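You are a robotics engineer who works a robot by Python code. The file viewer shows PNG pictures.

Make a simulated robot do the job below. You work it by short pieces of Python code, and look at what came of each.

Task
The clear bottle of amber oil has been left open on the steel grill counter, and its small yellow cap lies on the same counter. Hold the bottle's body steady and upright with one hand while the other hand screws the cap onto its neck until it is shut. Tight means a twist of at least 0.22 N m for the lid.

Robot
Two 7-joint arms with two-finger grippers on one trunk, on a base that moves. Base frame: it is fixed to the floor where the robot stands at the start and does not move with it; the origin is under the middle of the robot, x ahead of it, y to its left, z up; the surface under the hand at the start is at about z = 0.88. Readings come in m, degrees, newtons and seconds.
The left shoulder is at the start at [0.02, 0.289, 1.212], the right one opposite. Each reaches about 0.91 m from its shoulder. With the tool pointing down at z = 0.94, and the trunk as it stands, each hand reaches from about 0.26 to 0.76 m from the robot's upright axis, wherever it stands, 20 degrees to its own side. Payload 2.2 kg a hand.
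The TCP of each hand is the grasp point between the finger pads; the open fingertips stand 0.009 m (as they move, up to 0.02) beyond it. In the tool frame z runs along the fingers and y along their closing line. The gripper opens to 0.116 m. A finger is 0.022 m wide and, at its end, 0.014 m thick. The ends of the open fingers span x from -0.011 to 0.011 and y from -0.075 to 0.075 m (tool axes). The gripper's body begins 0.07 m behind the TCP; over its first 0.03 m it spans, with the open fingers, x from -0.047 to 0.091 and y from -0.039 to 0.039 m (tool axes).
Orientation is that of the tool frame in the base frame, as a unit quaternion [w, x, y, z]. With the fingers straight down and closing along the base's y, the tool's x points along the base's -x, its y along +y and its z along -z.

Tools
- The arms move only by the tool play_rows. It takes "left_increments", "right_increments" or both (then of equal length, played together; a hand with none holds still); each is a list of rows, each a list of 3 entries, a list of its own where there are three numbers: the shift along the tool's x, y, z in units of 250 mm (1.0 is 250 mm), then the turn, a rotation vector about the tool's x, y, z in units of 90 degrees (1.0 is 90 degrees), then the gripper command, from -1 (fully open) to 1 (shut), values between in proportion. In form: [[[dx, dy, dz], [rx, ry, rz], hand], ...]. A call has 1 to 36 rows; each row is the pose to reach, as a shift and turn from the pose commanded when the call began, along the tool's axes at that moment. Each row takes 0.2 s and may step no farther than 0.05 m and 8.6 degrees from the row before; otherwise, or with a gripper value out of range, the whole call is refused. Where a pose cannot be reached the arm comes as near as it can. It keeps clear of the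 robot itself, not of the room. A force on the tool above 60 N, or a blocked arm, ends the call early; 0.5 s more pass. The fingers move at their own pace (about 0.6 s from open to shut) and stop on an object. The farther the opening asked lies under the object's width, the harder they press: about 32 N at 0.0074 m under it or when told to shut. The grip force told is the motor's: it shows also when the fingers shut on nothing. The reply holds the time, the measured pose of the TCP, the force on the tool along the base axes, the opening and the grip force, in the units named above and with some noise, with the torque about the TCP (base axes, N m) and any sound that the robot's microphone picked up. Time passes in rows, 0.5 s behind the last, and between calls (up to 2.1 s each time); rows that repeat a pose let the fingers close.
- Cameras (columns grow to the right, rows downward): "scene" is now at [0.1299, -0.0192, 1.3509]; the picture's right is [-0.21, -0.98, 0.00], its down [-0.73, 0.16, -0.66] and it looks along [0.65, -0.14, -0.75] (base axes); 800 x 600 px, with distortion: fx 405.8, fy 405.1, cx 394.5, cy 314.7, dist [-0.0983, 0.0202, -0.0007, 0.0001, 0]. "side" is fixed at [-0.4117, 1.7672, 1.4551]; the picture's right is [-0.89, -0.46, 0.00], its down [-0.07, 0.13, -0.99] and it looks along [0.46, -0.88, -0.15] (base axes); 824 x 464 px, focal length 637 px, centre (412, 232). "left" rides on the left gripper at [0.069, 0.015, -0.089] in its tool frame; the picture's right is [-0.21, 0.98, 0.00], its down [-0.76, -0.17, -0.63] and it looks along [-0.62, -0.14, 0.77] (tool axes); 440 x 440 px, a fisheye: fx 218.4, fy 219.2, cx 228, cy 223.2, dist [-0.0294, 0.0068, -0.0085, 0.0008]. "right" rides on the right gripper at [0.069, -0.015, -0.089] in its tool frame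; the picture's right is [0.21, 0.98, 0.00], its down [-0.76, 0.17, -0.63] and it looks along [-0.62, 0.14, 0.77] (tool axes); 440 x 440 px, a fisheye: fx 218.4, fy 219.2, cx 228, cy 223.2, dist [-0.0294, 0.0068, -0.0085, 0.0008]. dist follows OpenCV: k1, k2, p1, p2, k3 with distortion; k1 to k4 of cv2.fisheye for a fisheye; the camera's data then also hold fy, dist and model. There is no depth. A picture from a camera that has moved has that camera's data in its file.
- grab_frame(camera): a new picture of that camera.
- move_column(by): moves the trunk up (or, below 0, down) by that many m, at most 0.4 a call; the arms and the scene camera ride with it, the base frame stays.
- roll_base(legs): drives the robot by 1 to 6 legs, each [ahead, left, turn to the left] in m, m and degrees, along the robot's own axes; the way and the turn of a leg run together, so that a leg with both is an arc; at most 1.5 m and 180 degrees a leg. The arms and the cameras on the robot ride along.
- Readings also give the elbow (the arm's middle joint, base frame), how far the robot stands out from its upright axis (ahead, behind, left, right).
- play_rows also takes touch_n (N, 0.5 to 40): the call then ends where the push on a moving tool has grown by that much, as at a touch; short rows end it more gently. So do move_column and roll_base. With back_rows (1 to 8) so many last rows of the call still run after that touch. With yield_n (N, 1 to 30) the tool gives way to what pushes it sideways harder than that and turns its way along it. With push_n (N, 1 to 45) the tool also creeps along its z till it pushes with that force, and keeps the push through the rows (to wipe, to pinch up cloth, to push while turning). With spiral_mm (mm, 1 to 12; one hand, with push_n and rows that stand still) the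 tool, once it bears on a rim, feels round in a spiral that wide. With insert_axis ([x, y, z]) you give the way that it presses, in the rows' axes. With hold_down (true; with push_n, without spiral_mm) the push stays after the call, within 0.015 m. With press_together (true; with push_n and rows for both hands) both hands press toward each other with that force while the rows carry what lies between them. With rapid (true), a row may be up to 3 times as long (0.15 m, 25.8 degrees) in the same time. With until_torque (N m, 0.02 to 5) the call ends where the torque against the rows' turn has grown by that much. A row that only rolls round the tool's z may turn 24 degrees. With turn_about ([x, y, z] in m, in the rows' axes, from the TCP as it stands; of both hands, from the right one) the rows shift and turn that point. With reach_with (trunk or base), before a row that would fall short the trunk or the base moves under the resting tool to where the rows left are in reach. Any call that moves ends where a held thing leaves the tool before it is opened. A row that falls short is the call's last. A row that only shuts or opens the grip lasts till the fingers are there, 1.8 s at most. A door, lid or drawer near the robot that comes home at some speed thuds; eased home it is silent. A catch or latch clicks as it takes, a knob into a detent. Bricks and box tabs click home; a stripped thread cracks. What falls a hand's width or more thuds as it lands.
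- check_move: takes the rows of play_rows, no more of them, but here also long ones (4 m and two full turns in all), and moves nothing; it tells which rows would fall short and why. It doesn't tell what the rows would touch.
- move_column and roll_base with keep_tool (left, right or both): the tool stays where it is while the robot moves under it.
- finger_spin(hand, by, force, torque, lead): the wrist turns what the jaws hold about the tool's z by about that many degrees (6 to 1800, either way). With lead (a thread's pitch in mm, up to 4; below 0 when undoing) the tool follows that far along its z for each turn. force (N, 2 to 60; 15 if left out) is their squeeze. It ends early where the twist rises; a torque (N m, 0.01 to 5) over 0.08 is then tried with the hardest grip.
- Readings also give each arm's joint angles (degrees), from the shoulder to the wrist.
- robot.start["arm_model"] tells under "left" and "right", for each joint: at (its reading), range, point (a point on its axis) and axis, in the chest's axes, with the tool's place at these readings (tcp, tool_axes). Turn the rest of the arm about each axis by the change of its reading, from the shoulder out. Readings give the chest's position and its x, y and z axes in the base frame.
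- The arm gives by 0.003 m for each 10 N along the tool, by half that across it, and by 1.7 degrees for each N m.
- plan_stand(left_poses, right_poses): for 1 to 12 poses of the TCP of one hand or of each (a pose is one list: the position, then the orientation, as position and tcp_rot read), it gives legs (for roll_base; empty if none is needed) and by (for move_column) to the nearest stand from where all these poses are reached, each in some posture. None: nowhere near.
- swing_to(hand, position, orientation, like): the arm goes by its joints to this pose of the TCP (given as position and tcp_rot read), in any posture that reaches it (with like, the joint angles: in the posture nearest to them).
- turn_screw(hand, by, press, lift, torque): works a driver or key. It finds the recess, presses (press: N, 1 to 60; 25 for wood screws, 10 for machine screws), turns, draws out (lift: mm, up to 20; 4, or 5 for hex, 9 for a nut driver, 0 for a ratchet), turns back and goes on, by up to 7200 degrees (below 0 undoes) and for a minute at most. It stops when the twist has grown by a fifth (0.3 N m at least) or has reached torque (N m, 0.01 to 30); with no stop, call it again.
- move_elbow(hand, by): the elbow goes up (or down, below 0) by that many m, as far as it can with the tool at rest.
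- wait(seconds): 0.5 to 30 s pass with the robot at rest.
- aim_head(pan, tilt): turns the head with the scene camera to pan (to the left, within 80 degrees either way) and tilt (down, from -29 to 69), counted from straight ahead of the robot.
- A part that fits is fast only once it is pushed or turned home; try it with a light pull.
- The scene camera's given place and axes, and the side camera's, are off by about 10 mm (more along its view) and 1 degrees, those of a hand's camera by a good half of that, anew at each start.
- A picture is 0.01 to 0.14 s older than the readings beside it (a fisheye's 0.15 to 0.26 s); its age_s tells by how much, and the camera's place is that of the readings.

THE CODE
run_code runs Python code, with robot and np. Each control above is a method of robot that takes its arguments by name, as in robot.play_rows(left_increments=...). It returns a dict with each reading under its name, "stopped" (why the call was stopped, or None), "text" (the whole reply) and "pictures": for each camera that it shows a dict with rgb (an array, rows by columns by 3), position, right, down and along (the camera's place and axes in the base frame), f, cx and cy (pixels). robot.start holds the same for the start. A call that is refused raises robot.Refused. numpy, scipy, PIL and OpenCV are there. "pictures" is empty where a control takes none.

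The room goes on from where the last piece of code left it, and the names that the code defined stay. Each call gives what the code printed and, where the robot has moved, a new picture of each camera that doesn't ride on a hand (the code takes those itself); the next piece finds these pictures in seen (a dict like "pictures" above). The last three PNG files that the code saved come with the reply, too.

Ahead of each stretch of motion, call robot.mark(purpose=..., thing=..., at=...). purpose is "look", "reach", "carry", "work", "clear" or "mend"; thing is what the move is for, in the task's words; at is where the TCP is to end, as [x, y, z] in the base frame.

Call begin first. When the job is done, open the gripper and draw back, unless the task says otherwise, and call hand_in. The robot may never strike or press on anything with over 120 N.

Request:
begin()

```text
The code runs in /workdir/runs/start0.
clock: 0.0
left_position: [0.5609, 0.2913, 1.24]
left_tcp_rot: [-0.001, -0.001, 1.0, 0.0]
left_wrist_force: [0.9, -0.3, 0.3]
left_torque: [-0.02, 0.01, 0.02]
left_grip_width: 0.1146
left_gripper_force: 0.0
left_joint angles: [151.0, 1.3, 1.3, 77.4, -1.9, -73.5, 1.0]
left_elbow: [0.2257, 0.2927, 1.5179]
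right_position: [0.42, -0.2218, 1.2494]
right_tcp_rot: [0.0, 0.0, 1.0, 0.0]
right_wrist_force: [-0.4, 0.4, 0.6]
right_torque: [-0.01, 0.01, 0.03]
right_grip_width: 0.1145
right_gripper_force: 0.1
right_joint angles: [165.7, 17.9, 27.7, 106.3, -23.8, -70.2, 32.9]
right_elbow: [0.1347, -0.3869, 1.5458]
trunk travel left (down, up): [-0.356, 0.134]
robot x, y, heading: [0.0, 0.0023, 0.2]
stands out: [0.607, 0.274, 0.367, 0.461]
chest position: [0.0043, -0.0006, 1.2114]
chest axes: [[1.0, 0.0, -0.0037], [0.0, 1.0, 0.0002], [0.0037, -0.0002, 1.0]]
head pan, tilt: [-12.4, 48.2]
at 0 s; pictures: scene, side
```

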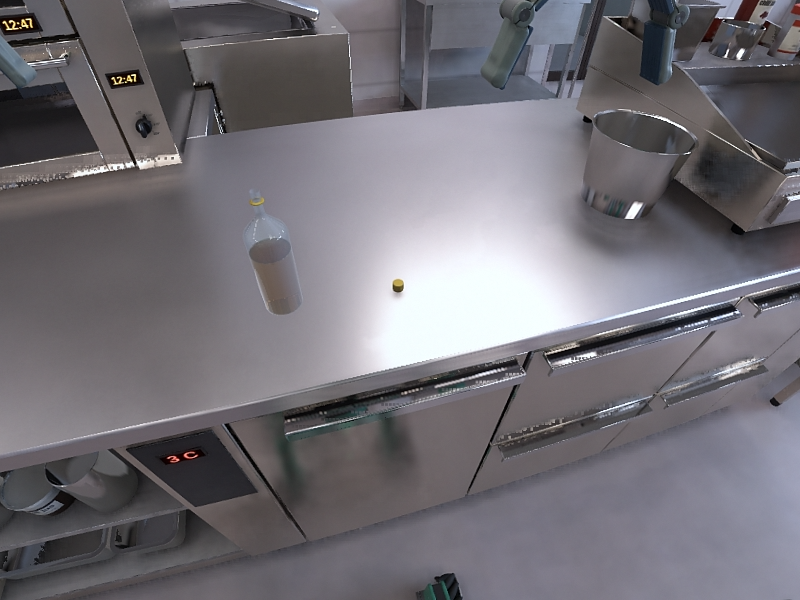

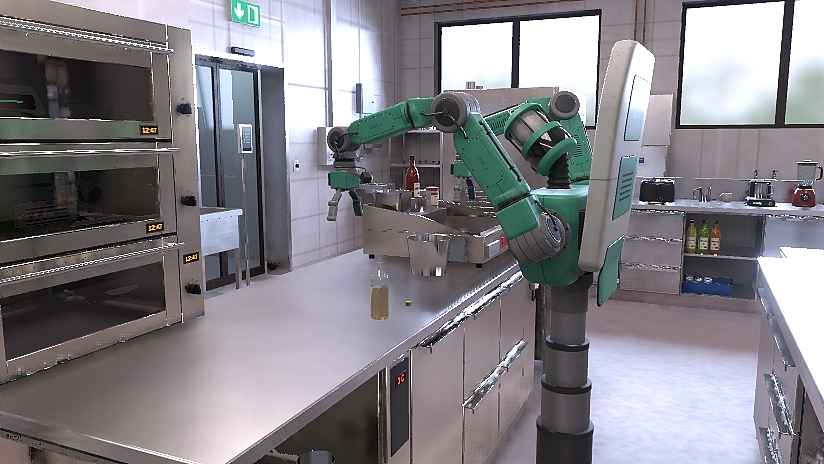

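```python
import cv2, json
from PIL import Image
from scipy.spatial.transform import Rotation as R
S=robot.start
print(S.keys())
for k,v in S['pictures'].items():
    print(k,{a:(b if a!='rgb' else b.shape) for a,b in v.items()})
print(S['arm_model'])
def crop(p,x0,y0,x1,y1,s,name):
    im=Image.fromarray(np.asarray(p['rgb']).astype(np.uint8)).crop((x0,y0,x1,y1)).resize(((x1-x0)*s,(y1-y0)*s),Image.BICUBIC); im.save(name)
crop(S['pictures']['scene'],220,170,430,330,5,'a.png')
crop(S['pictures']['side'],350,240,430,330,10,'b.png')
```

```text
dict_keys(['stopped', 'text', 'clock', 'left_position', 'left_tcp_rot', 'left_wrist_force', 'left_torque', 'left_grip_width', 'left_gripper_force', 'left_joint angles', 'left_elbow', 'right_position', 'right_tcp_rot', 'right_wrist_force', 'right_torque', 'right_grip_width', 'right_gripper_force', 'right_joint angles', 'right_elbow', 'trunk travel left (down, up)', 'robot x, y, heading', 'stands out', 'chest position', 'chest axes', 'head pan, tilt', 'pictures', 'arm_model'])
scene {'position': array([ 0.1299, -0.0192,  1.3509]), 'right': array([-2.139e-01, -9.769e-01,  6.000e-04]), 'down': array([-0.7304,  0.1595, -0.6642]), 'along': array([ 0.6487, -0.1425, -0.7476]), 'f': 405.8, 'cx': 394.5, 'cy': 314.7, 'fy': 405.1, 'dist': array([-0.0983,  0.0202, -0.0007,  0.0001,  0.    ]), 'model': 'radial', 'age_s': 0.037, 'rgb': (600, 800, 3)}
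right {'position': array([ 0.3507, -0.235 ,  1.3375]), 'right': array([-2.143e-01,  9.768e-01, -2.000e-04]), 'down': array([0.7568, 0.1662, 0.6322]), 'along': array([ 0.6176,  0.1354, -0.7747]), 'f': 218.4, 'cx': 228.0, 'cy': 223.2, 'fy': 219.2, 'dist': array([-0.0294,  0.0068, -0.0085,  0.0008]), 'model': 'fisheye', 'age_s': 0.191, 'rgb': (440, 440, 3)}
left {'position': array([0.4887, 0.3067, 1.328 ]), 'right': array([0.2148, 0.9766, 0.0012]), 'down': array([ 0.7571, -0.1673,  0.6316]), 'along': array([ 0.617 , -0.1348, -0.7753]), 'f': 218.4, 'cx': 228.0, 'cy': 223.2, 'fy': 219.2, 'dist': array([-0.0294,  0.0068, -0.0085,  0.0008]), 'model': 'fisheye', 'age_s': 0.217, 'rgb': (440, 440, 3)}
side {'position': array([-0.4117,  1.7672,  1.4551]), 'right': array([-0.8875, -0.4608,  0.    ]), 'down': array([-0.07  ,  0.1348, -0.9884]), 'along': array([ 0.4554, -0.8772, -0.1518]), 'f': 637.4, 'cx': 412.0, 'cy': 232.0, 'age_s': 0.082, 'rgb': (464, 824, 3)}
{'left': {'at': [151.03, 1.35, 1.26, 77.45, -1.88, -73.47, 0.98], 'range': [[-66.0, 170.0], [-23.0, 147.0], [-147.0, 147.0], [2.0, 144.0], [-164.0, 164.0], [-115.0, 115.0], [-172.0, 172.0]], 'point': [[0.0155, 0.2158, 0.0011], [0.0155, 0.2888, 0.001], [0.0681, 0.2914, 0.0967], [0.218, 0.2967, 0.305], [0.33, 0.2958, 0.3051], [0.5494, 0.2921, 0.2415], [0.5497, 0.2921, 0.1865]], 'axis': [[0.0, -1.0, 0.0002], [-0.8767, 0.0001, 0.4811], [-0.481, -0.0237, -0.8764], [0.008, 0.9995, -0.0314], [-0.9603, 0.0165, 0.2786], [-0.0171, -0.9999, 0.0], [-0.0063, 0.0001, 1.0]], 'slides': [False, False, False, False, False, False, False], 'tcp': [0.5507, 0.2921, 0.0338], 'tool_axes': [[-1.0, 0.0, -0.0063], [0.0, 1.0, -0.0001], [0.0063, -0.0001, -1.0]]}, 'right': {'at': [165.68, 17.92, 27.68, 106.33, -23.82, -70.19, 32.89], 'range': [[-66.0, 170.0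], [-23.0, 147.0], [-147.0, 147.0], [2.0, 144.0], [-164.0, 164.0], [-115.0, 115.0], [-172.0, 172.0]], 'point': [[0.0155, -0.2154, 0.0011], [0.0155, -0.2884, 0.0011], [0.0409, -0.3219, 0.1019], [0.1279, -0.3865, 0.3346], [0.2279, -0.3369, 0.3258], [0.409, -0.2202, 0.2495], [0.4093, -0.2202, 0.1945]], 'axis': [[0.0, -1.0, 0.0002], [0.9698, 0.0, -0.2438], [0.2319, -0.3075, 0.9229], [-0.3842, 0.8427, 0.3773], [0.7924, 0.5107, -0.3337], [0.5428, -0.8398, 0.0037], [0.0067, -0.0001, -1.0]], 'slides': [False, False, False, False, False, False, False], 'tcp': [0.4103, -0.2202, 0.0419], 'tool_axes': [[-1.0, 0.0003, -0.0067], [0.0003, 1.0, -0.0001], [0.0067, -0.0001, -1.0]]}}
at 0 s; pictures: a.png, b.png
```

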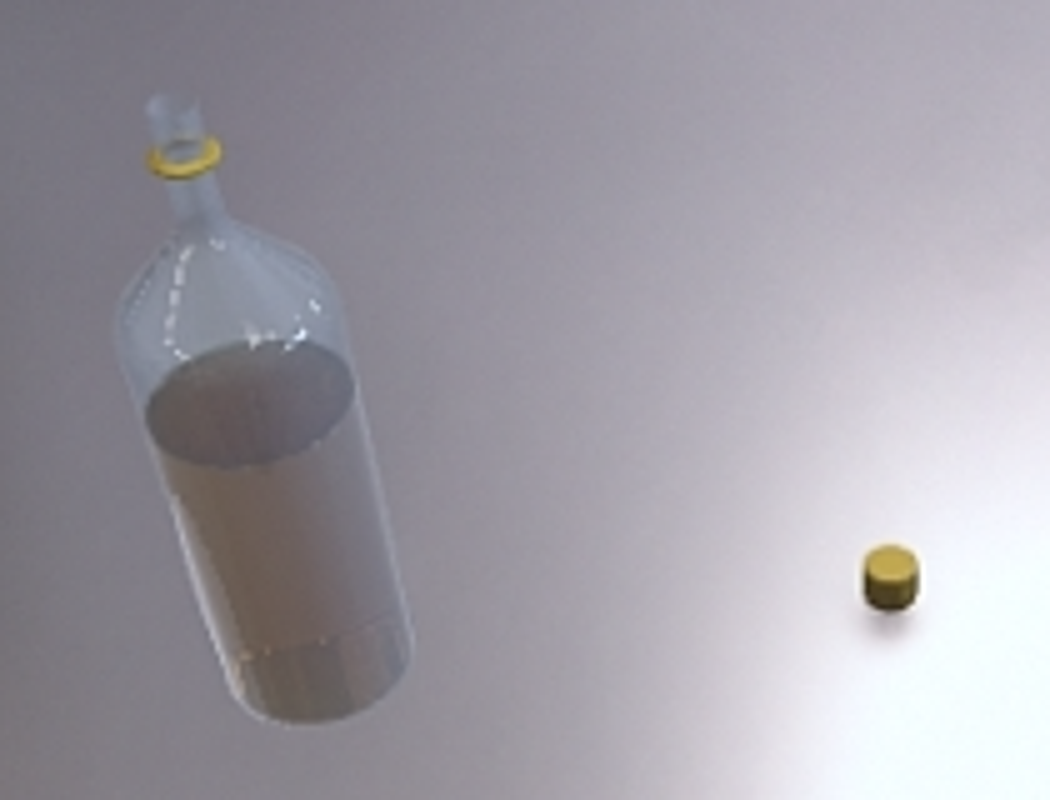

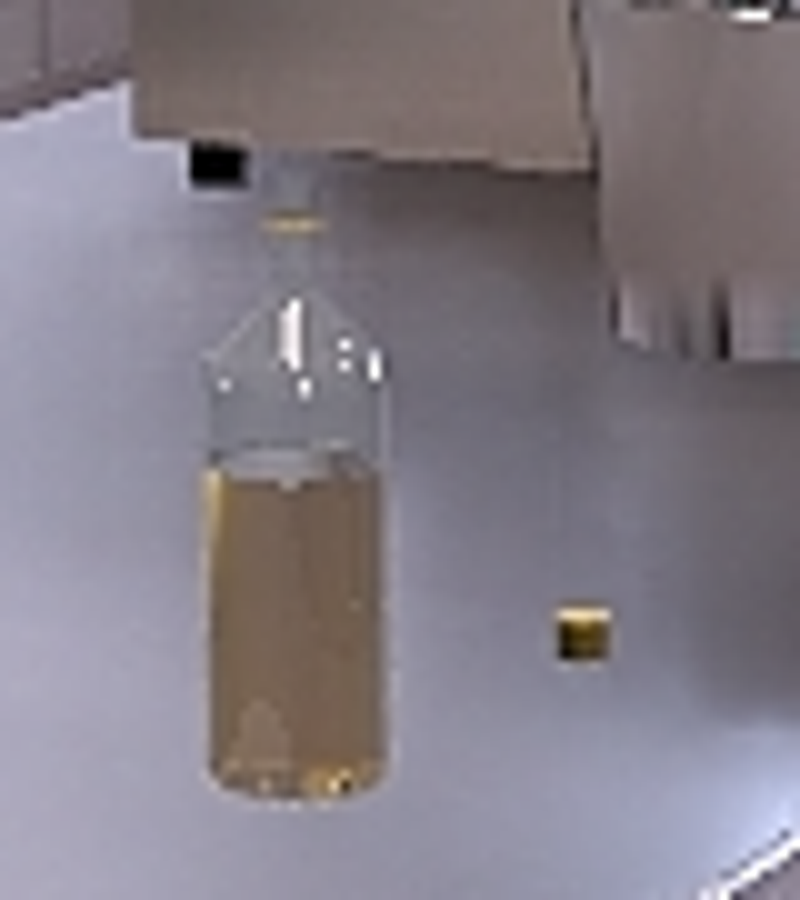

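```python
def ray(p,u,v):
    fx=p['f'];fy=p.get('fy',fx);K=np.array([[fx,0,p['cx']],[0,fy,p['cy']],[0,0,1.]])
    pt=np.array([[[u,v]]],float)
    if p.get('model')=='fisheye': x,y=cv2.fisheye.undistortPoints(pt,K,np.array(p['dist'],float).reshape(4,1))[0,0]
    elif p.get('model')=='radial': x,y=cv2.undistortPointsIter(pt,K,np.array(p['dist'],float),None,None,(3,100,1e-10))[0,0]
    else: x,y=(u-p['cx'])/fx,(v-p['cy'])/fy
    d=x*np.array(p['right'])+y*np.array(p['down'])+np.array(p['along'])
    return np.array(p['position'],float),d/np.linalg.norm(d)
def proj(p,X):
    X=np.atleast_2d(X)-np.array(p['position']);C=np.stack([X@p['right'],X@p['down'],X@p['along']],1)
    fx=p['f'];fy=p.get('fy',fx);K=np.array([[fx,0,p['cx']],[0,fy,p['cy']],[0,0,1.]])
    if p.get('model')=='fisheye':
        r=np.hypot(C[:,0],C[:,1]);th=np.arctan2(r,C[:,2]);k=p['dist']
        td=th*(1+k[0]*th**2+k[1]*th**4+k[2]*th**6+k[3]*th**8)
        return np.stack([fx*td*C[:,0]/r+p['cx'],fy*td*C[:,1]/r+p['cy']],1)
    return cv2.projectPoints(C,np.zeros(3),np.zeros(3),K,np.array(p.get('dist',np.zeros(5)),float))[0][:,0]
def tri(rs):
    A=np.zeros((3,3));b=np.zeros(3)
    for o,d in rs:
        M=np.eye(3)-np.outer(d,d);A+=M;b+=M@o
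    X=np.linalg.solve(A,b)
    return X,[float(np.linalg.norm(np.cross(X-o,d))) for o,d in rs]
def onz(r,z):
    o,d=r;return o+d*(z-o[2])/d[2]
np.set_printoptions(precision=4,suppress=True)
sc=S['pictures']['scene'];sd=S['pictures']['side']
A=lambda x,y:ray(sc,220+x/5-.5,170+y/5-.5)
B=lambda x,y:ray(sd,350+x/10-.5,240+y/10-.5)
print('cap top',tri([A(891,563),B(583,613)]))
print('ring',tri([A(184,156),B(295,225)]))
print('top',tri([A(172,105),B(295,160)]))
print('liq',tri([A(250,404),B(295,465)]))
print('bottom',tri([A(320,668),B(298,780)]))
print(onz(A(891,594),.88),onz(A(320,668),.88))
for h in ['left','right']:
    crop(S['pictures'][h],0,0,440,440,2,h+'.png')
```

```text
cap top (array([ 0.5927, -0.1279,  0.8886]), [0.00523587682006615, 0.005235876820066216])
ring (array([0.5987, 0.0566, 1.0613]), [0.008040224721241123, 0.008040224721241003])
top (array([0.5972, 0.0559, 1.0799]), [0.005339480379457911, 0.005339480379458144])
liq (array([0.5988, 0.0574, 0.9818]), [0.006567362024537201, 0.006567362024536976])
bottom (array([0.5972, 0.0589, 0.8768]), [0.00489208640645419, 0.004892086406454239])
[ 0.5943 -0.1266  0.88  ] [0.6008 0.0597 0.88  ]
at 0 s; pictures: left.png, right.png
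```

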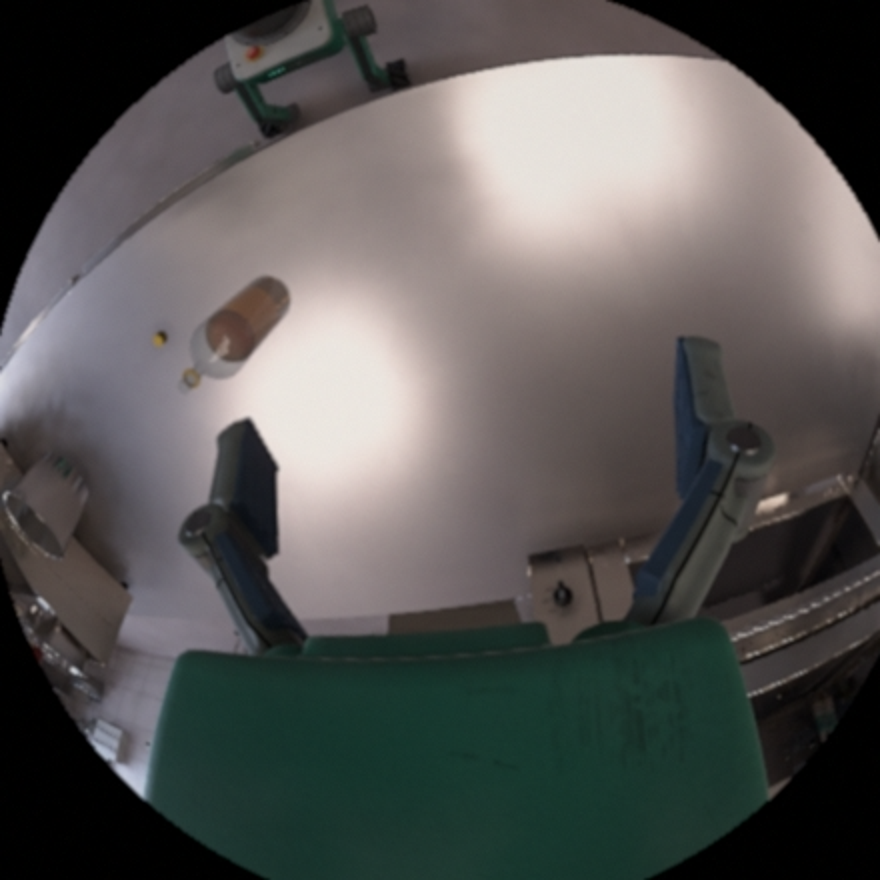

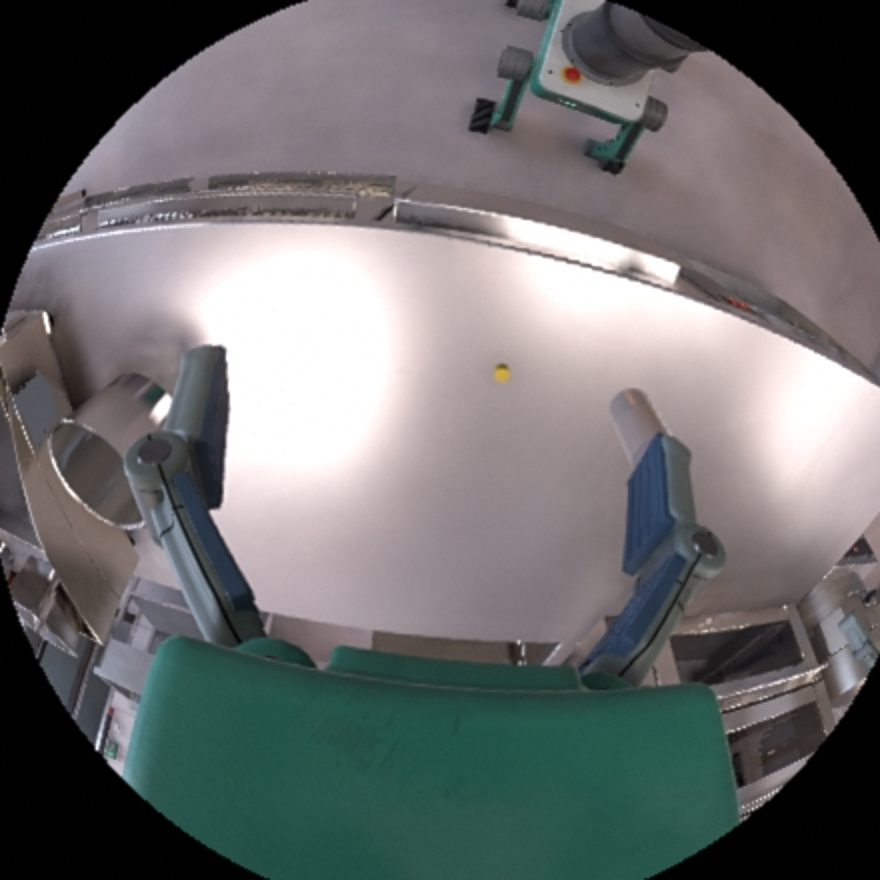

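```python
def Q2R(q): return R.from_quat([q[1],q[2],q[3],q[0]])
def R2Q(r):
    q=r.as_quat();return [float(q[3]),float(q[0]),float(q[1]),float(q[2])]
def side_R(yaw,pitch=0):
    y=np.radians(yaw);p=np.radians(pitch)
    z=np.array([np.cos(y)*np.cos(p),np.sin(y)*np.cos(p),-np.sin(p)]);x=np.array([np.cos(y)*np.sin(p),np.sin(y)*np.sin(p),np.cos(p)])
    return R.from_matrix(np.stack([x,np.cross(z,x),z],1))
def down_R(yaw): return R.from_euler('z',yaw,degrees=True)*Q2R([0,0,1,0])
def g_of(w): return float(np.clip(1-2*w/0.116,-1,1))
cmd={h:(np.array(S[h+'_position']),Q2R(S[h+'_tcp_rot'])) for h in ['left','right']}
def rows_of(h,poses,base=None):
    p0,r0=base or cmd[h]
    return [[(r0.inv().apply(p-p0)/.25).tolist(),((r0.inv()*r).as_rotvec(degrees=True)/90).tolist(),float(g)] for p,r,g in poses]
def ease(n,a=0.25):
    t=(np.arange(n)+.5)/n;v=np.minimum(1,np.minimum(t,1-t)/a);s=np.cumsum(v);return s/s[-1]
def line(h,p1,r1,g0,g1,n,via=None,base=None):
    p0,r0=base or cmd[h];p1=np.array(p1,float);rv=(r0.inv()*r1).as_rotvec();out=[]
    for s in ease(n):
        p=p0+(p1-p0)*s if via is None else (1-s)**2*p0+2*s*(1-s)*np.array(via)+s*s*p1
        out.append((p,r0*R.from_rotvec(rv*s),g0+(g1-g0)*s))
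    return out
lp=S['pictures']['left'];rp=S['pictures']['right']
print('cap',tri([A(891,563),ray(lp,158.5/2-.5,341/2-.5),ray(rp,502.5/2-.5,375/2-.5)]))
print('ring',tri([A(184,156),ray(lp,191/2-.5,378/2-.5)]))
bot=np.array([0.598,0.058,0.985])
for yaw in [-40,-55,-70]:
    rl=side_R(yaw);pre=bot-rl.apply([0,0,0.10])
    L=line('left',pre,rl,-1,-1,20)
    L2=L+line('left',bot,rl,-1,-1,6,base=(pre,rl))
    c=robot.check_move(left_increments=rows_of('left',L2));print(yaw,c['text'])
Rr=line('right',[0.593,-0.127,0.903],down_R(0),-1,0,20)
print(robot.check_move(right_increments=rows_of('right',Rr))['text'])
print(robot.plan_stand(left_poses=[list(bot)+R2Q(side_R(-55))],right_poses=[[0.593,-0.127,0.903]+R2Q(down_R(0))]+[[0.598,0.058,1.11]+R2Q(down_R(a)) for a in (0,90,170,-90)]))
```

```text
cap (array([ 0.59  , -0.1242,  0.8859]), [0.009312787553660187, 0.010840307178827014, 0.00283448464236986])
ring (array([0.59  , 0.0612, 1.0667]), [0.009439469207157257, 0.009439469207157268])
-40 every row is in reach
-55 every row is in reach
-70 every row is in reach
every row is in reach
{'stopped': None, 'text': 'legs: [[0.075, 0.15, 0.0]]\nby: 0.0', 'legs': [[0.075, 0.15, 0.0]], 'by': 0.0, 'pictures': {}}
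at 0 s; pictures: scene, side
```

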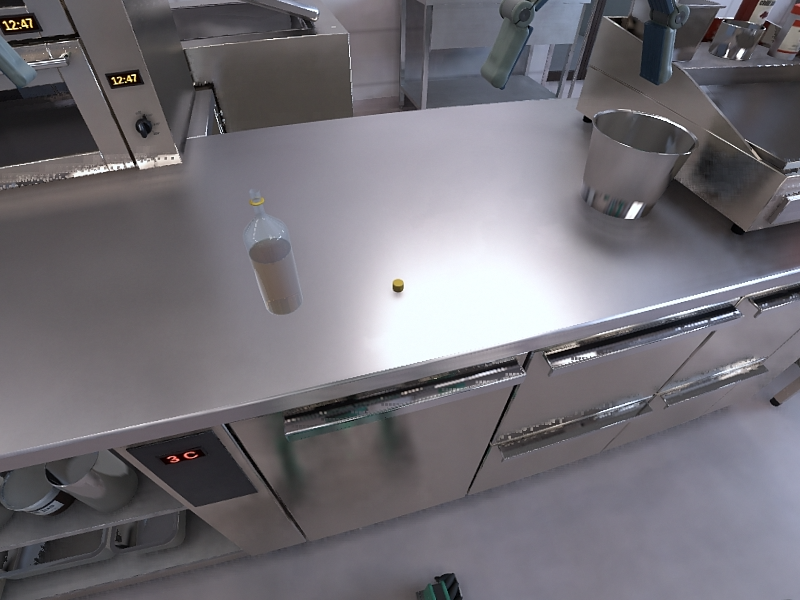

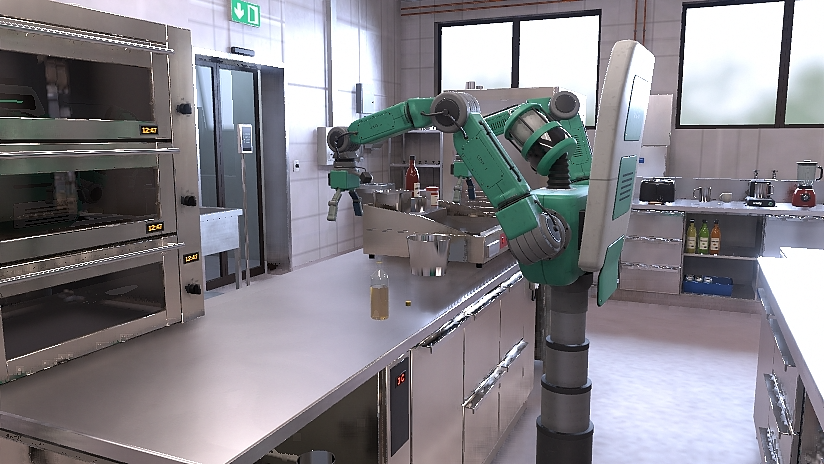

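```python
for u,v in [(0,462),(200,418),(400,370),(600,322),(790,272)]: print('edge',onz(ray(sc,u,v),.88))
for u,v in [(305,538),(470,496),(620,447)]: print('foot',onz(ray(sc,u,v),.1))
print('wheel',onz(ray(sc,445,574),.05))
for u,v in [(180,165),(0,190)]: print('oven',onz(ray(sc,u,v),.88))
print('pot',onz(ray(sc,617,198),.88))
print('wheels',onz(ray(rp,241,66),.05),onz(ray(rp,305,87),.05))
```

```text
edge [0.4007 0.4312 0.88  ]
edge [0.4169 0.1757 0.88  ]
edge [ 0.4365 -0.0944  0.88  ]
edge [ 0.4547 -0.4202  0.88  ]
edge [ 0.4838 -0.863   0.88  ]
foot [0.4407 0.1717 0.1   ]
foot [ 0.4545 -0.323   0.1   ]
foot [ 0.4844 -0.8594  0.1   ]
wheel [ 0.2746 -0.1969  0.05  ]
oven [1.1312 0.3001 0.88  ]
oven [1.1407 0.7441 0.88  ]
pot [ 0.7692 -0.6594  0.88  ]
wheels [ 0.2796 -0.1779  0.05  ] [0.2901 0.2082 0.05  ]
at 0 s; pictures: none, as the robot has not moved
```

```python
robot.mark(purpose='reach',thing='bottle of oil and its yellow cap',at=[0.47,-0.072,1.249])
r=robot.roll_base(legs=[[0.05,0.15,0]]);print(r['text'])
def sync(r,hs=('left','right')):
    for h in hs: cmd[h]=(np.array(r[h+'_position']),Q2R(r[h+'_tcp_rot']))
sync(r)
def grab(c):
    g=robot.grab_frame(camera=c);return g['pictures'][c]
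l1=grab('left');r1=grab('right');s1=grab('scene')
crop(l1,0,0,440,440,2,'left.png');crop(r1,0,0,440,440,2,'right.png')
```

```text
clock: 2.0
left_position: [0.6087, 0.4444, 1.2395]
left_tcp_rot: [-0.001, -0.001, 1.0, -0.001]
left_wrist_force: [0.0, -0.3, -0.4]
left_torque: [-0.03, -0.03, -0.04]
left_grip_width: 0.1146
left_gripper_force: 0.0
left_joint angles: [151.0, 1.4, 1.2, 77.5, -1.9, -73.5, 1.0]
left_elbow: [0.2728, 0.4485, 1.5167]
right_position: [0.4705, -0.0672, 1.2501]
right_tcp_rot: [-0.001, 0.0, 1.0, -0.001]
right_wrist_force: [-0.3, -0.2, 0.3]
right_torque: [-0.01, 0.01, 0.01]
right_grip_width: 0.1145
right_gripper_force: 0.0
right_joint angles: [165.7, 17.9, 27.7, 106.3, -23.8, -70.3, 32.9]
right_elbow: [0.1824, -0.2369, 1.5471]
trunk travel left (down, up): [-0.356, 0.134]
robot x, y, heading: [0.0495, 0.1482, -0.0]
stands out: [0.607, 0.3, 0.369, 0.458]
chest position: [0.0556, 0.1532, 1.2111]
chest axes: [[1.0, 0.0003, -0.0036], [-0.0003, 1.0, -0.0015], [0.0036, 0.0015, 1.0]]
head pan, tilt: [-12.3, 48.2]
at 2 s; pictures: scene, side, left.png, right.png
```

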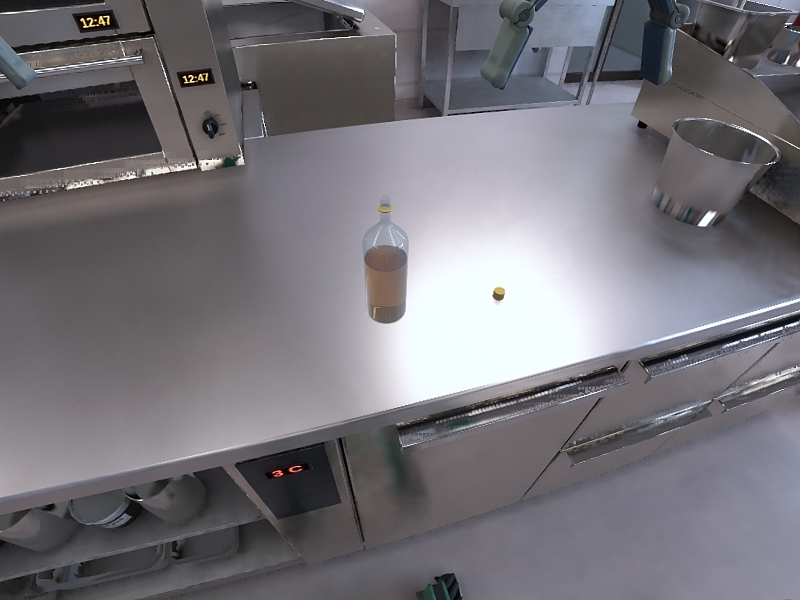

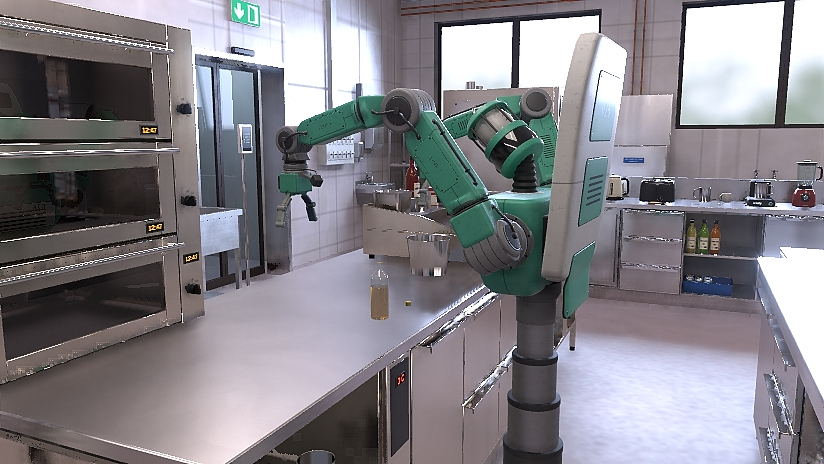

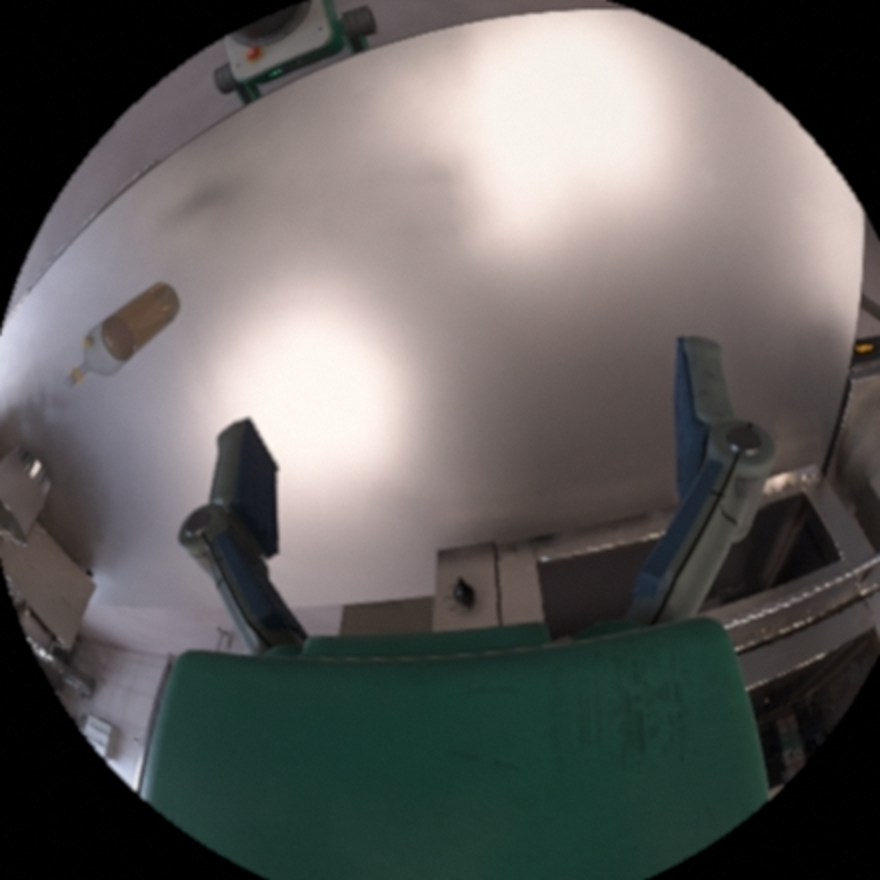

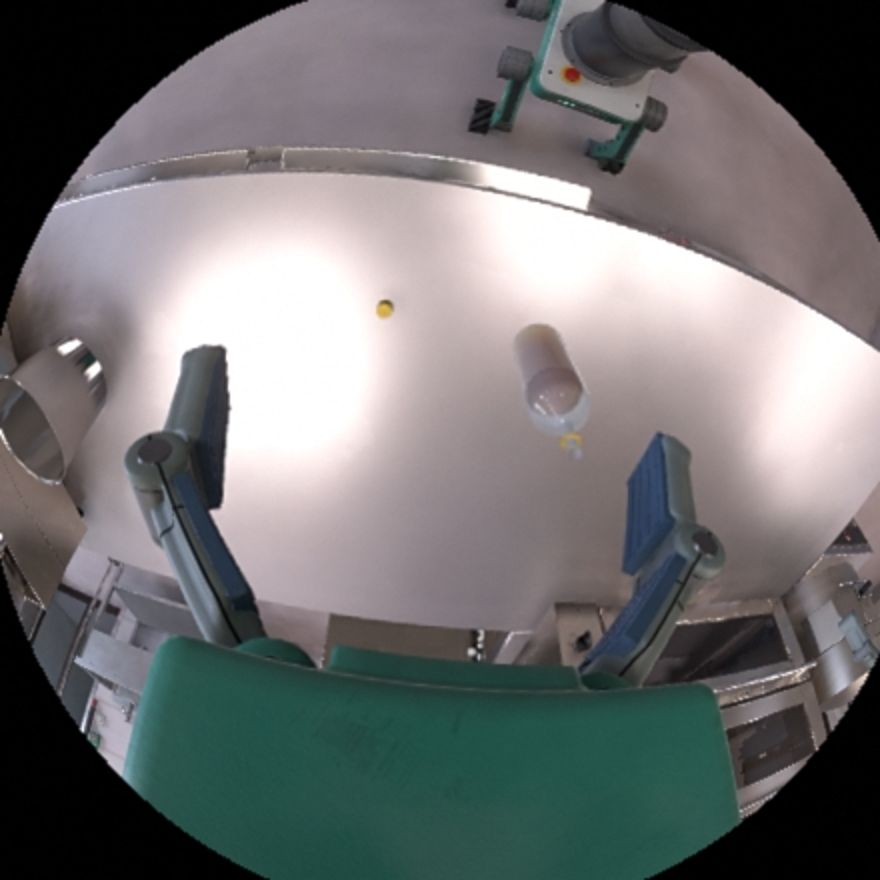

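```python
def yellow(p,u,v,rad=10,thr=25):
    im=np.asarray(p['rgb']).astype(float);u=int(round(u));v=int(round(v))
    w=im[v-rad:v+rad+1,u-rad:u+rad+1];y=(w[...,0]+w[...,1])/2-w[...,2];y=y/(w.sum(2)/3+20)*100
    m=y>thr;yy,xx=np.nonzero(m);return (xx.mean()+u-rad,yy.mean()+v-rad,m.sum())
obs={'cap':[(sc,398,285),(s1,499,293),(rp,251,186),(r1,192,154)],'ring':[(sc,257,201),(s1,385,209),(r1,285,220),(lp,95,189)]}
for k,o in obs.items():
    rs=[]
    for p,u,v in o:
        y=yellow(p,u,v,thr=15);print(k,y);rs.append(ray(p,y[0],y[1]))
    print(tri(rs[:2]),tri(rs[2:]),tri(rs))
AM=S['arm_model']
def fk(h,q,r):
    m=AM[h];T=np.eye(4);pts=[]
    for i in range(7):
        a=np.array(m['axis'][i]);p=np.array(m['point'][i]);pts.append((T@np.r_[p,1])[:3])
        Rm=R.from_rotvec(a/np.linalg.norm(a)*np.radians(q[i]-m['at'][i])).as_matrix();E=np.eye(4);E[:3,:3]=Rm;E[:3,3]=p-Rm@p;T=T@E
    C=np.array(r['chest axes']).T;c=np.array(r['chest position'])
    return c+C@(T@np.r_[m['tcp'],1])[:3],R.from_matrix(C@T[:3,:3]@np.array(m['tool_axes']).T),[c+C@p for p in pts]
def ikpath(h,poses,r):
    q=np.array(r[h+'_joint angles'],float);rg=np.array(AM[h]['range']);out=[]
    for p,rr,g in poses:
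        for it in range(15):
            p0,r0,_=fk(h,q,r);e=np.r_[p-p0,0.3*(rr*r0.inv()).as_rotvec()];J=np.zeros((6,7))
            for i in range(7):
                d=q.copy();d[i]+=.1;p1,r1_,_=fk(h,d,r);J[:,i]=np.r_[p1-p0,0.3*(r1_*r0.inv()).as_rotvec()]/np.radians(.1)
            q=np.clip(q+np.degrees(J.T@np.linalg.solve(J@J.T+1e-4*np.eye(6),e)),rg[:,0],rg[:,1])
            if np.linalg.norm(e)<1e-4:break
        out.append((q.copy(),np.linalg.norm(e),fk(h,q,r)[2][3]))
    return out
bot=np.array([0.595,0.058,0.99])
for yaw in [-55,-70,-85]:
    rl=side_R(yaw);pre=bot-rl.apply([0,0,0.10])
    L=line('left',pre,rl,-1,-1,24,via=pre-rl.apply([0,0,0.14])+[0,0,.03])
    L2=L+line('left',bot,rl,-1,-1,6,base=(pre,rl))
    print(yaw,np.degrees((cmd['left'][1].inv()*rl).magnitude()),robot.check_move(left_increments=rows_of('left',L2))['text'])
    for o in ikpath('left',L2,r)[2::3]:print(o[0].round(0),round(o[1],4),o[2])
```

```text
cap (np.float64(397.7154471544715), np.float64(284.9105691056911), np.int64(123))
cap (np.float64(498.656), np.float64(292.848), np.int64(125))
cap (np.float64(250.55696202531647), np.float64(186.27848101265823), np.int64(79))
cap (np.float64(191.9718309859155), np.float64(154.32394366197184), np.int64(71))
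(array([ 0.5848, -0.1243,  0.8969]), [0.0002903259781070058, 0.0002903259781071569]) (array([ 0.593 , -0.1246,  0.8741]), [0.0020951982080243325, 0.0020951982080241044]) (array([ 0.5857, -0.1256,  0.8935]), [0.0021599872893786043, 0.001313104920157784, 0.004028230791512196, 0.00422356440104184])
ring (np.float64(256.5571428571429), np.float64(202.1142857142857), np.int64(70))
ring (np.float64(384.5416666666667), np.float64(209.05555555555554), np.int64(72))
ring (np.float64(285.135593220339), np.float64(219.35593220338984), np.int64(59))
ring (np.float64(96.21212121212122), np.float64(187.9090909090909), np.int64(33))
(array([0.592 , 0.0558, 1.0721]), [0.0003943343641812567, 0.0003943343641813278]) (array([0.5922, 0.0604, 1.0533]), [0.004427091016329544, 0.0044270910163293625]) (array([0.592 , 0.0583, 1.0648]), [0.006998289199929281, 0.006463377780594026, 0.0034100861156470823, 0.012586903061581995])
-55 141.69470939142292 every row is in reach
[151.   2.   2.  80.   2. -72.   4.] 0.0 [0.2772 0.4527 1.5131]
[150.   4.   5.  90.  12. -66.  13.] 0.0 [0.2803 0.4676 1.51  ]
[146.  10.   9. 102.  26. -54.  18.] 0.0 [0.2975 0.5025 1.4918]
[137.  20.  17. 111.  42. -40.  16.] 0.0 [0.3276 0.5578 1.4444]
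[119.  34.  35. 116.  62. -23.   2.] 0.0 [0.3566 0.6318 1.3375]
[ 83.  44.  70. 117. 114. -13. -54.] 0.0 [0.3509 0.6718 1.1637]
[ 77.  36.  68. 116. 125. -32. -56.] 0.0 [0.3717 0.6336 1.1321]
[ 75.  34.  70. 114. 127. -37. -56.] 0.0 [0.3755 0.6199 1.1165]
[ 75.  27.  71. 106. 129. -36. -55.] 0.0 [0.3954 0.5786 1.1139]
[ 75.  20.  73.  98. 130. -34. -53.] 0.0001 [0.4092 0.5361 1.1107]
-70 131.94899644866197 every row is in reach
[150.   2.   2.  79.   1. -73.   4.] 0.0 [0.2823 0.4525 1.5095]
[146.   4.   4.  84.  10. -70.  12.] 0.0 [0.2976 0.4651 1.4973]
[141.   8.   8.  91.  23. -64.  18.] 0.0 [0.3226 0.4908 1.472 ]
[133.  14.  13.  97.  36. -56.  21.] 0.0 [0.3504 0.5245 1.4321]
[123.  21.  22. 101.  51. -47.  17.] 0.0 [0.3764 0.5621 1.3721]
[108.  27.  35. 103.  69. -39.   7.] 0.0 [0.3943 0.5931 1.2897]
[ 96.  29.  47. 104.  87. -38.  -5.] 0.0 [0.4011 0.5981 1.2228]
[ 92.  28.  50. 103.  93. -39.  -9.] 0.0 [0.4031 0.5939 1.2033]
[ 90.  22.  52.  97.  97. -38. -10.] 0.0 [0.4185 0.5534 1.1947]
[ 89.  15.  55.  90.  99. -36.  -9.] 0.0 [0.4289 0.5107 1.1862]
-85 122.7292189329783 every row is in reach
[149.   2.   2.  77.   1. -74.   4.] 0.0 [0.2876 0.4516 1.5057]
[143.   3.   4.  78.   9. -75.  11.] 0.0 [0.3156 0.4601 1.4824]
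[135.   6.   7.  79.  20. -74.  19.] 0.0 [0.3498 0.4763 1.4452]
[127.   9.  12.  80.  32. -70.  24.] 0.0 [0.3783 0.4949 1.4021]
[118.  13.  18.  82.  44. -66.  27.] 0.0 [0.4    0.5132 1.3536]
[109.  16.  26.  85.  57. -60.  26.] 0.0 [0.4148 0.5281 1.3001]
[102.  17.  33.  87.  68. -56.  23.] 0.0 [0.4215 0.5345 1.257 ]
[ 99.  18.  35.  87.  73. -55.  21.] 0.0 [0.4229 0.5352 1.2423]
[ 97.  12.  38.  84.  76. -52.  21.] 0.0 [0.4308 0.5015 1.2327]
[ 95.   7.  41.  79.  78. -50.  21.] 0.0001 [0.4354 0.465  1.222 ]
at 2 s; pictures: scene, side
```

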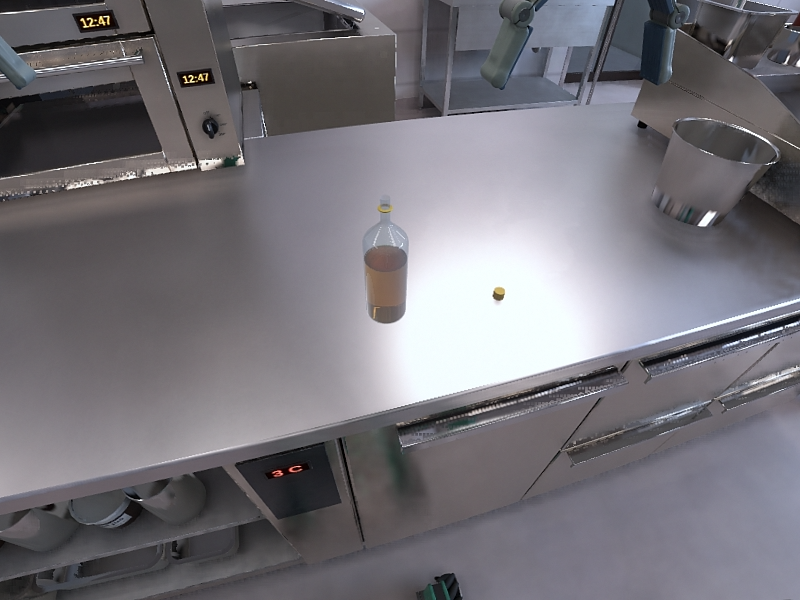

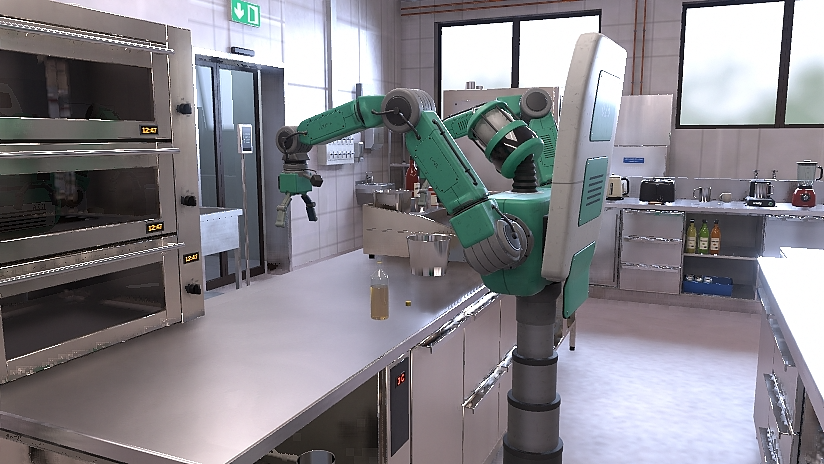

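```python
grip={'left':-1.0,'right':-1.0}
def play(L=None,Rr=None,**kw):
    global r
    a={}
    if L is not None:a['left_increments']=rows_of('left',L)
    if Rr is not None:a['right_increments']=rows_of('right',Rr)
    r=robot.play_rows(**a,**kw)
    for h,P in (('left',L),('right',Rr)):
        if P is not None:
            grip[h]=P[-1][2]
            if r['stopped']: sync(r,[h])
            else: cmd[h]=(np.array(P[-1][0]),P[-1][1])
    print(r['text']);return r
bot=np.array([0.594,0.058,0.99]);rl=side_R(-78);pre=bot-rl.apply([0,0,0.09])
L=line('left',pre,rl,-1,-1,21,via=pre-rl.apply([0,0,0.12])+[0,0,.03])
capxy=np.array([0.589,-0.125]);over=np.r_[capxy,0.965]
Rr=line('right',over,down_R(65),-1,g_of(0.045),21,via=over+[0,0,0.14])
print(robot.check_move(left_increments=rows_of('left',L),right_increments=rows_of('right',Rr))['text'])
robot.mark(purpose='reach',thing='bottle of oil (left hand) and yellow cap (right hand)',at=over.tolist())
play(L,Rr)
l2=grab('left');r2=grab('right');s2=grab('scene');rd2=r
crop(l2,0,0,440,440,2,'left.png');crop(r2,0,0,440,440,2,'right.png')
```

```text
every row is in reach
clock: 7.4
left_position: [0.574, 0.145, 0.9908]
left_tcp_rot: [0.445, 0.548, -0.447, 0.55]
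left_wrist_force: [-0.6, 0.1, -0.2]
left_torque: [0.01, 0.0, -0.01]
left_grip_width: 0.1146
left_gripper_force: 0.0
left_joint angles: [97.2, 22.5, 42.0, 96.0, 80.8, -46.4, 8.3]
left_elbow: [0.4121, 0.561, 1.2316]
right_position: [0.5873, -0.1265, 0.9654]
right_tcp_rot: [-0.001, -0.536, 0.844, 0.0]
right_wrist_force: [0.6, 0.4, 0.1]
right_torque: [0.01, -0.05, 0.0]
right_grip_width: 0.0448
right_gripper_force: 0.0
right_joint angles: [124.9, 24.7, 28.9, 96.4, -53.6, -48.8, -24.9]
right_elbow: [0.3618, -0.273, 1.3848]
left joints allow a turn about the tool's z of: [290.0, -160.0]
right joints allow a turn about the tool's z of: [260.0, -150.0]
trunk travel left (down, up): [-0.356, 0.134]
robot x, y, heading: [0.0495, 0.148, -0.0]
stands out: [0.6, 0.299, 0.489, 0.508]
chest position: [0.0547, 0.1514, 1.2125]
chest axes: [[1.0, 0.0002, -0.0047], [-0.0002, 1.0, 0.0005], [0.0047, -0.0005, 1.0]]
head pan, tilt: [-12.4, 48.2]
at 7 s; pictures: scene, side, left.png, right.png
```

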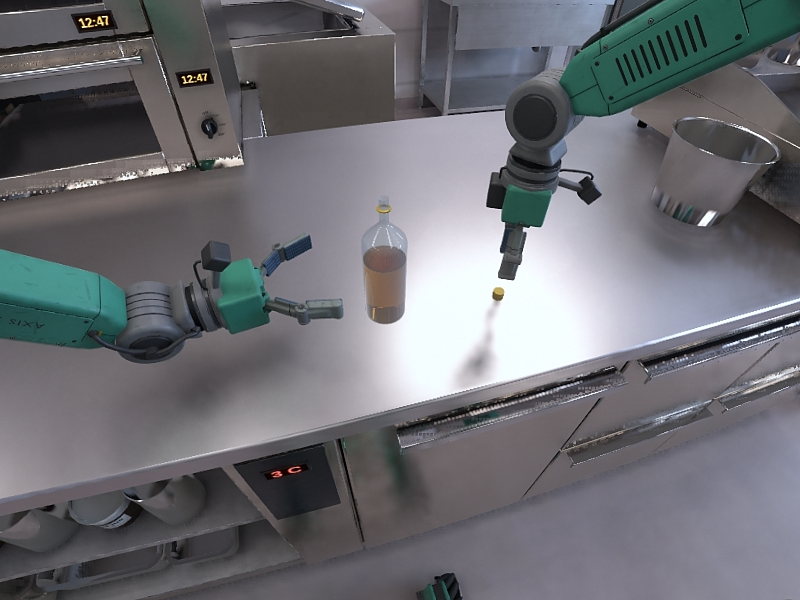

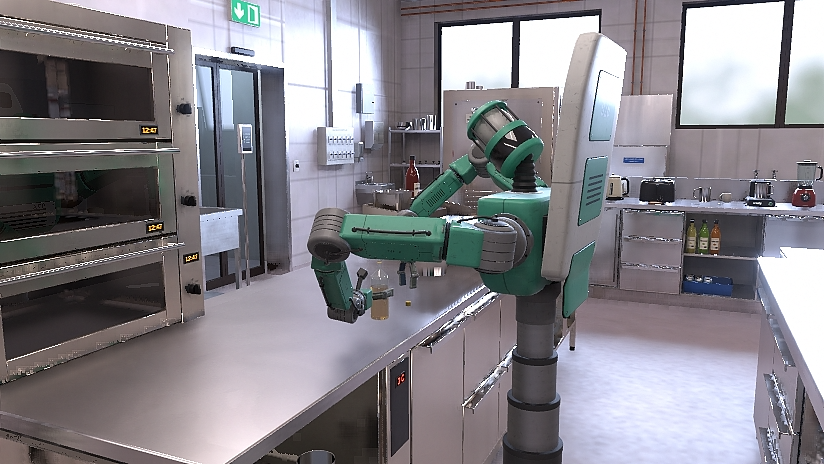

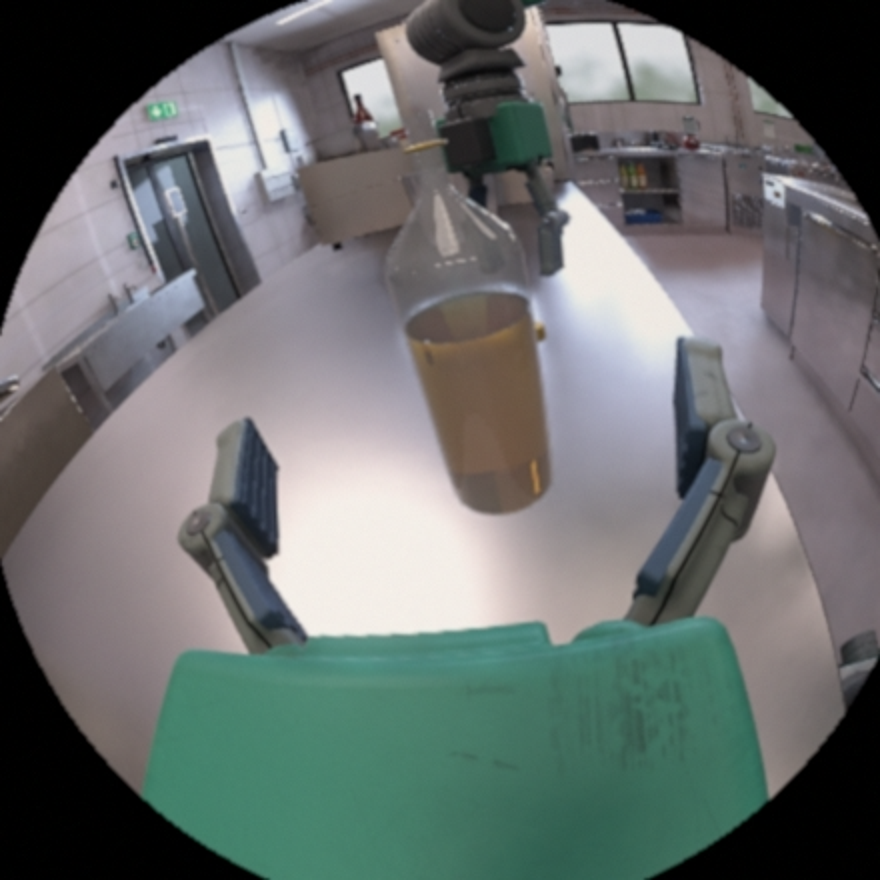

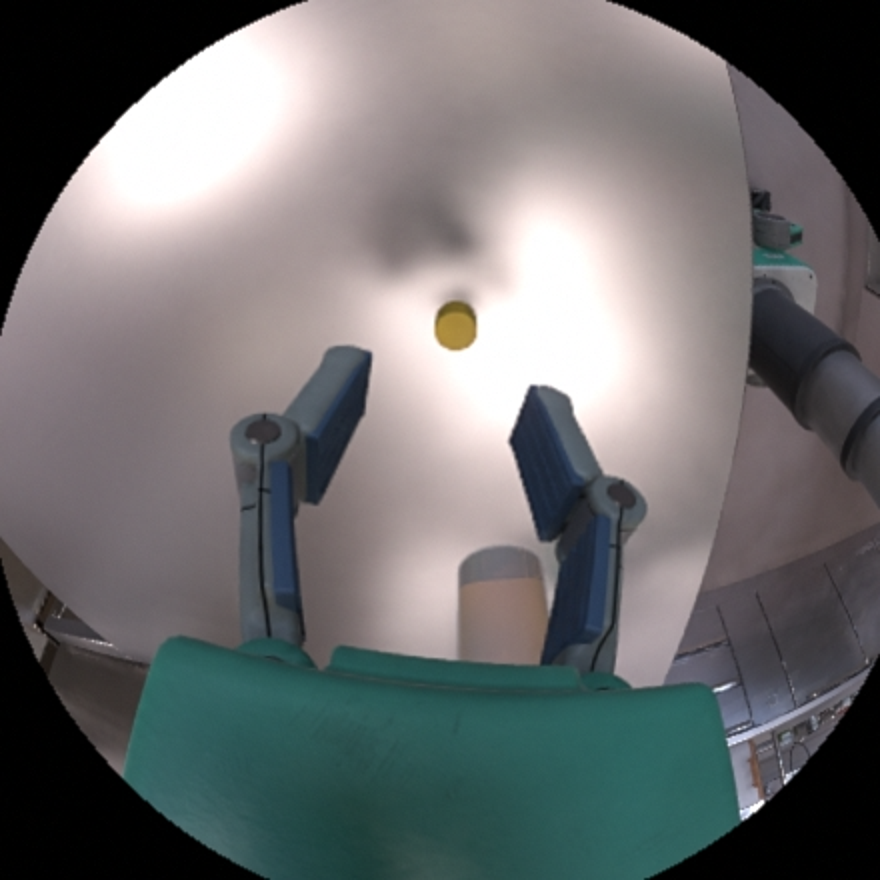

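```python
def avg(c,n=4):
    ps=[grab(c) for _ in range(n)];p=dict(ps[0])
    p['rgb']=np.mean([np.asarray(q['rgb']).astype(float) for q in ps],0)
    for k in ['position','right','down','along']:p[k]=np.mean([q[k] for q in ps],0)
    return p
crop(r2,140,140,310,280,6,'a.png')
crop(r1,70,160,370,300,4,'b.png')
crop(l2,90,150,390,290,4,'c.png')
for h,p in (('right',r2),('left',l2)):
    P=np.array(rd2[h+'_position']);Rt=Q2R(rd2[h+'_tcp_rot'])
    print(h,Rt.inv().apply(p['position']-P),[Rt.inv().apply(p[k]) for k in ['right','down','along']])
```

```text
right [ 0.0676 -0.0148 -0.089 ] [array([0.2158, 0.9765, 0.0002]), array([-0.7565,  0.1673, -0.6323]), array([-0.6174,  0.1364,  0.7747])]
left [ 0.0672  0.0154 -0.0895] [array([-0.2135,  0.977 ,  0.0009]), array([-0.7572, -0.1649, -0.632 ]), array([-0.6173, -0.1357,  0.775 ])]
at 7 s; pictures: a.png, b.png, c.png
```

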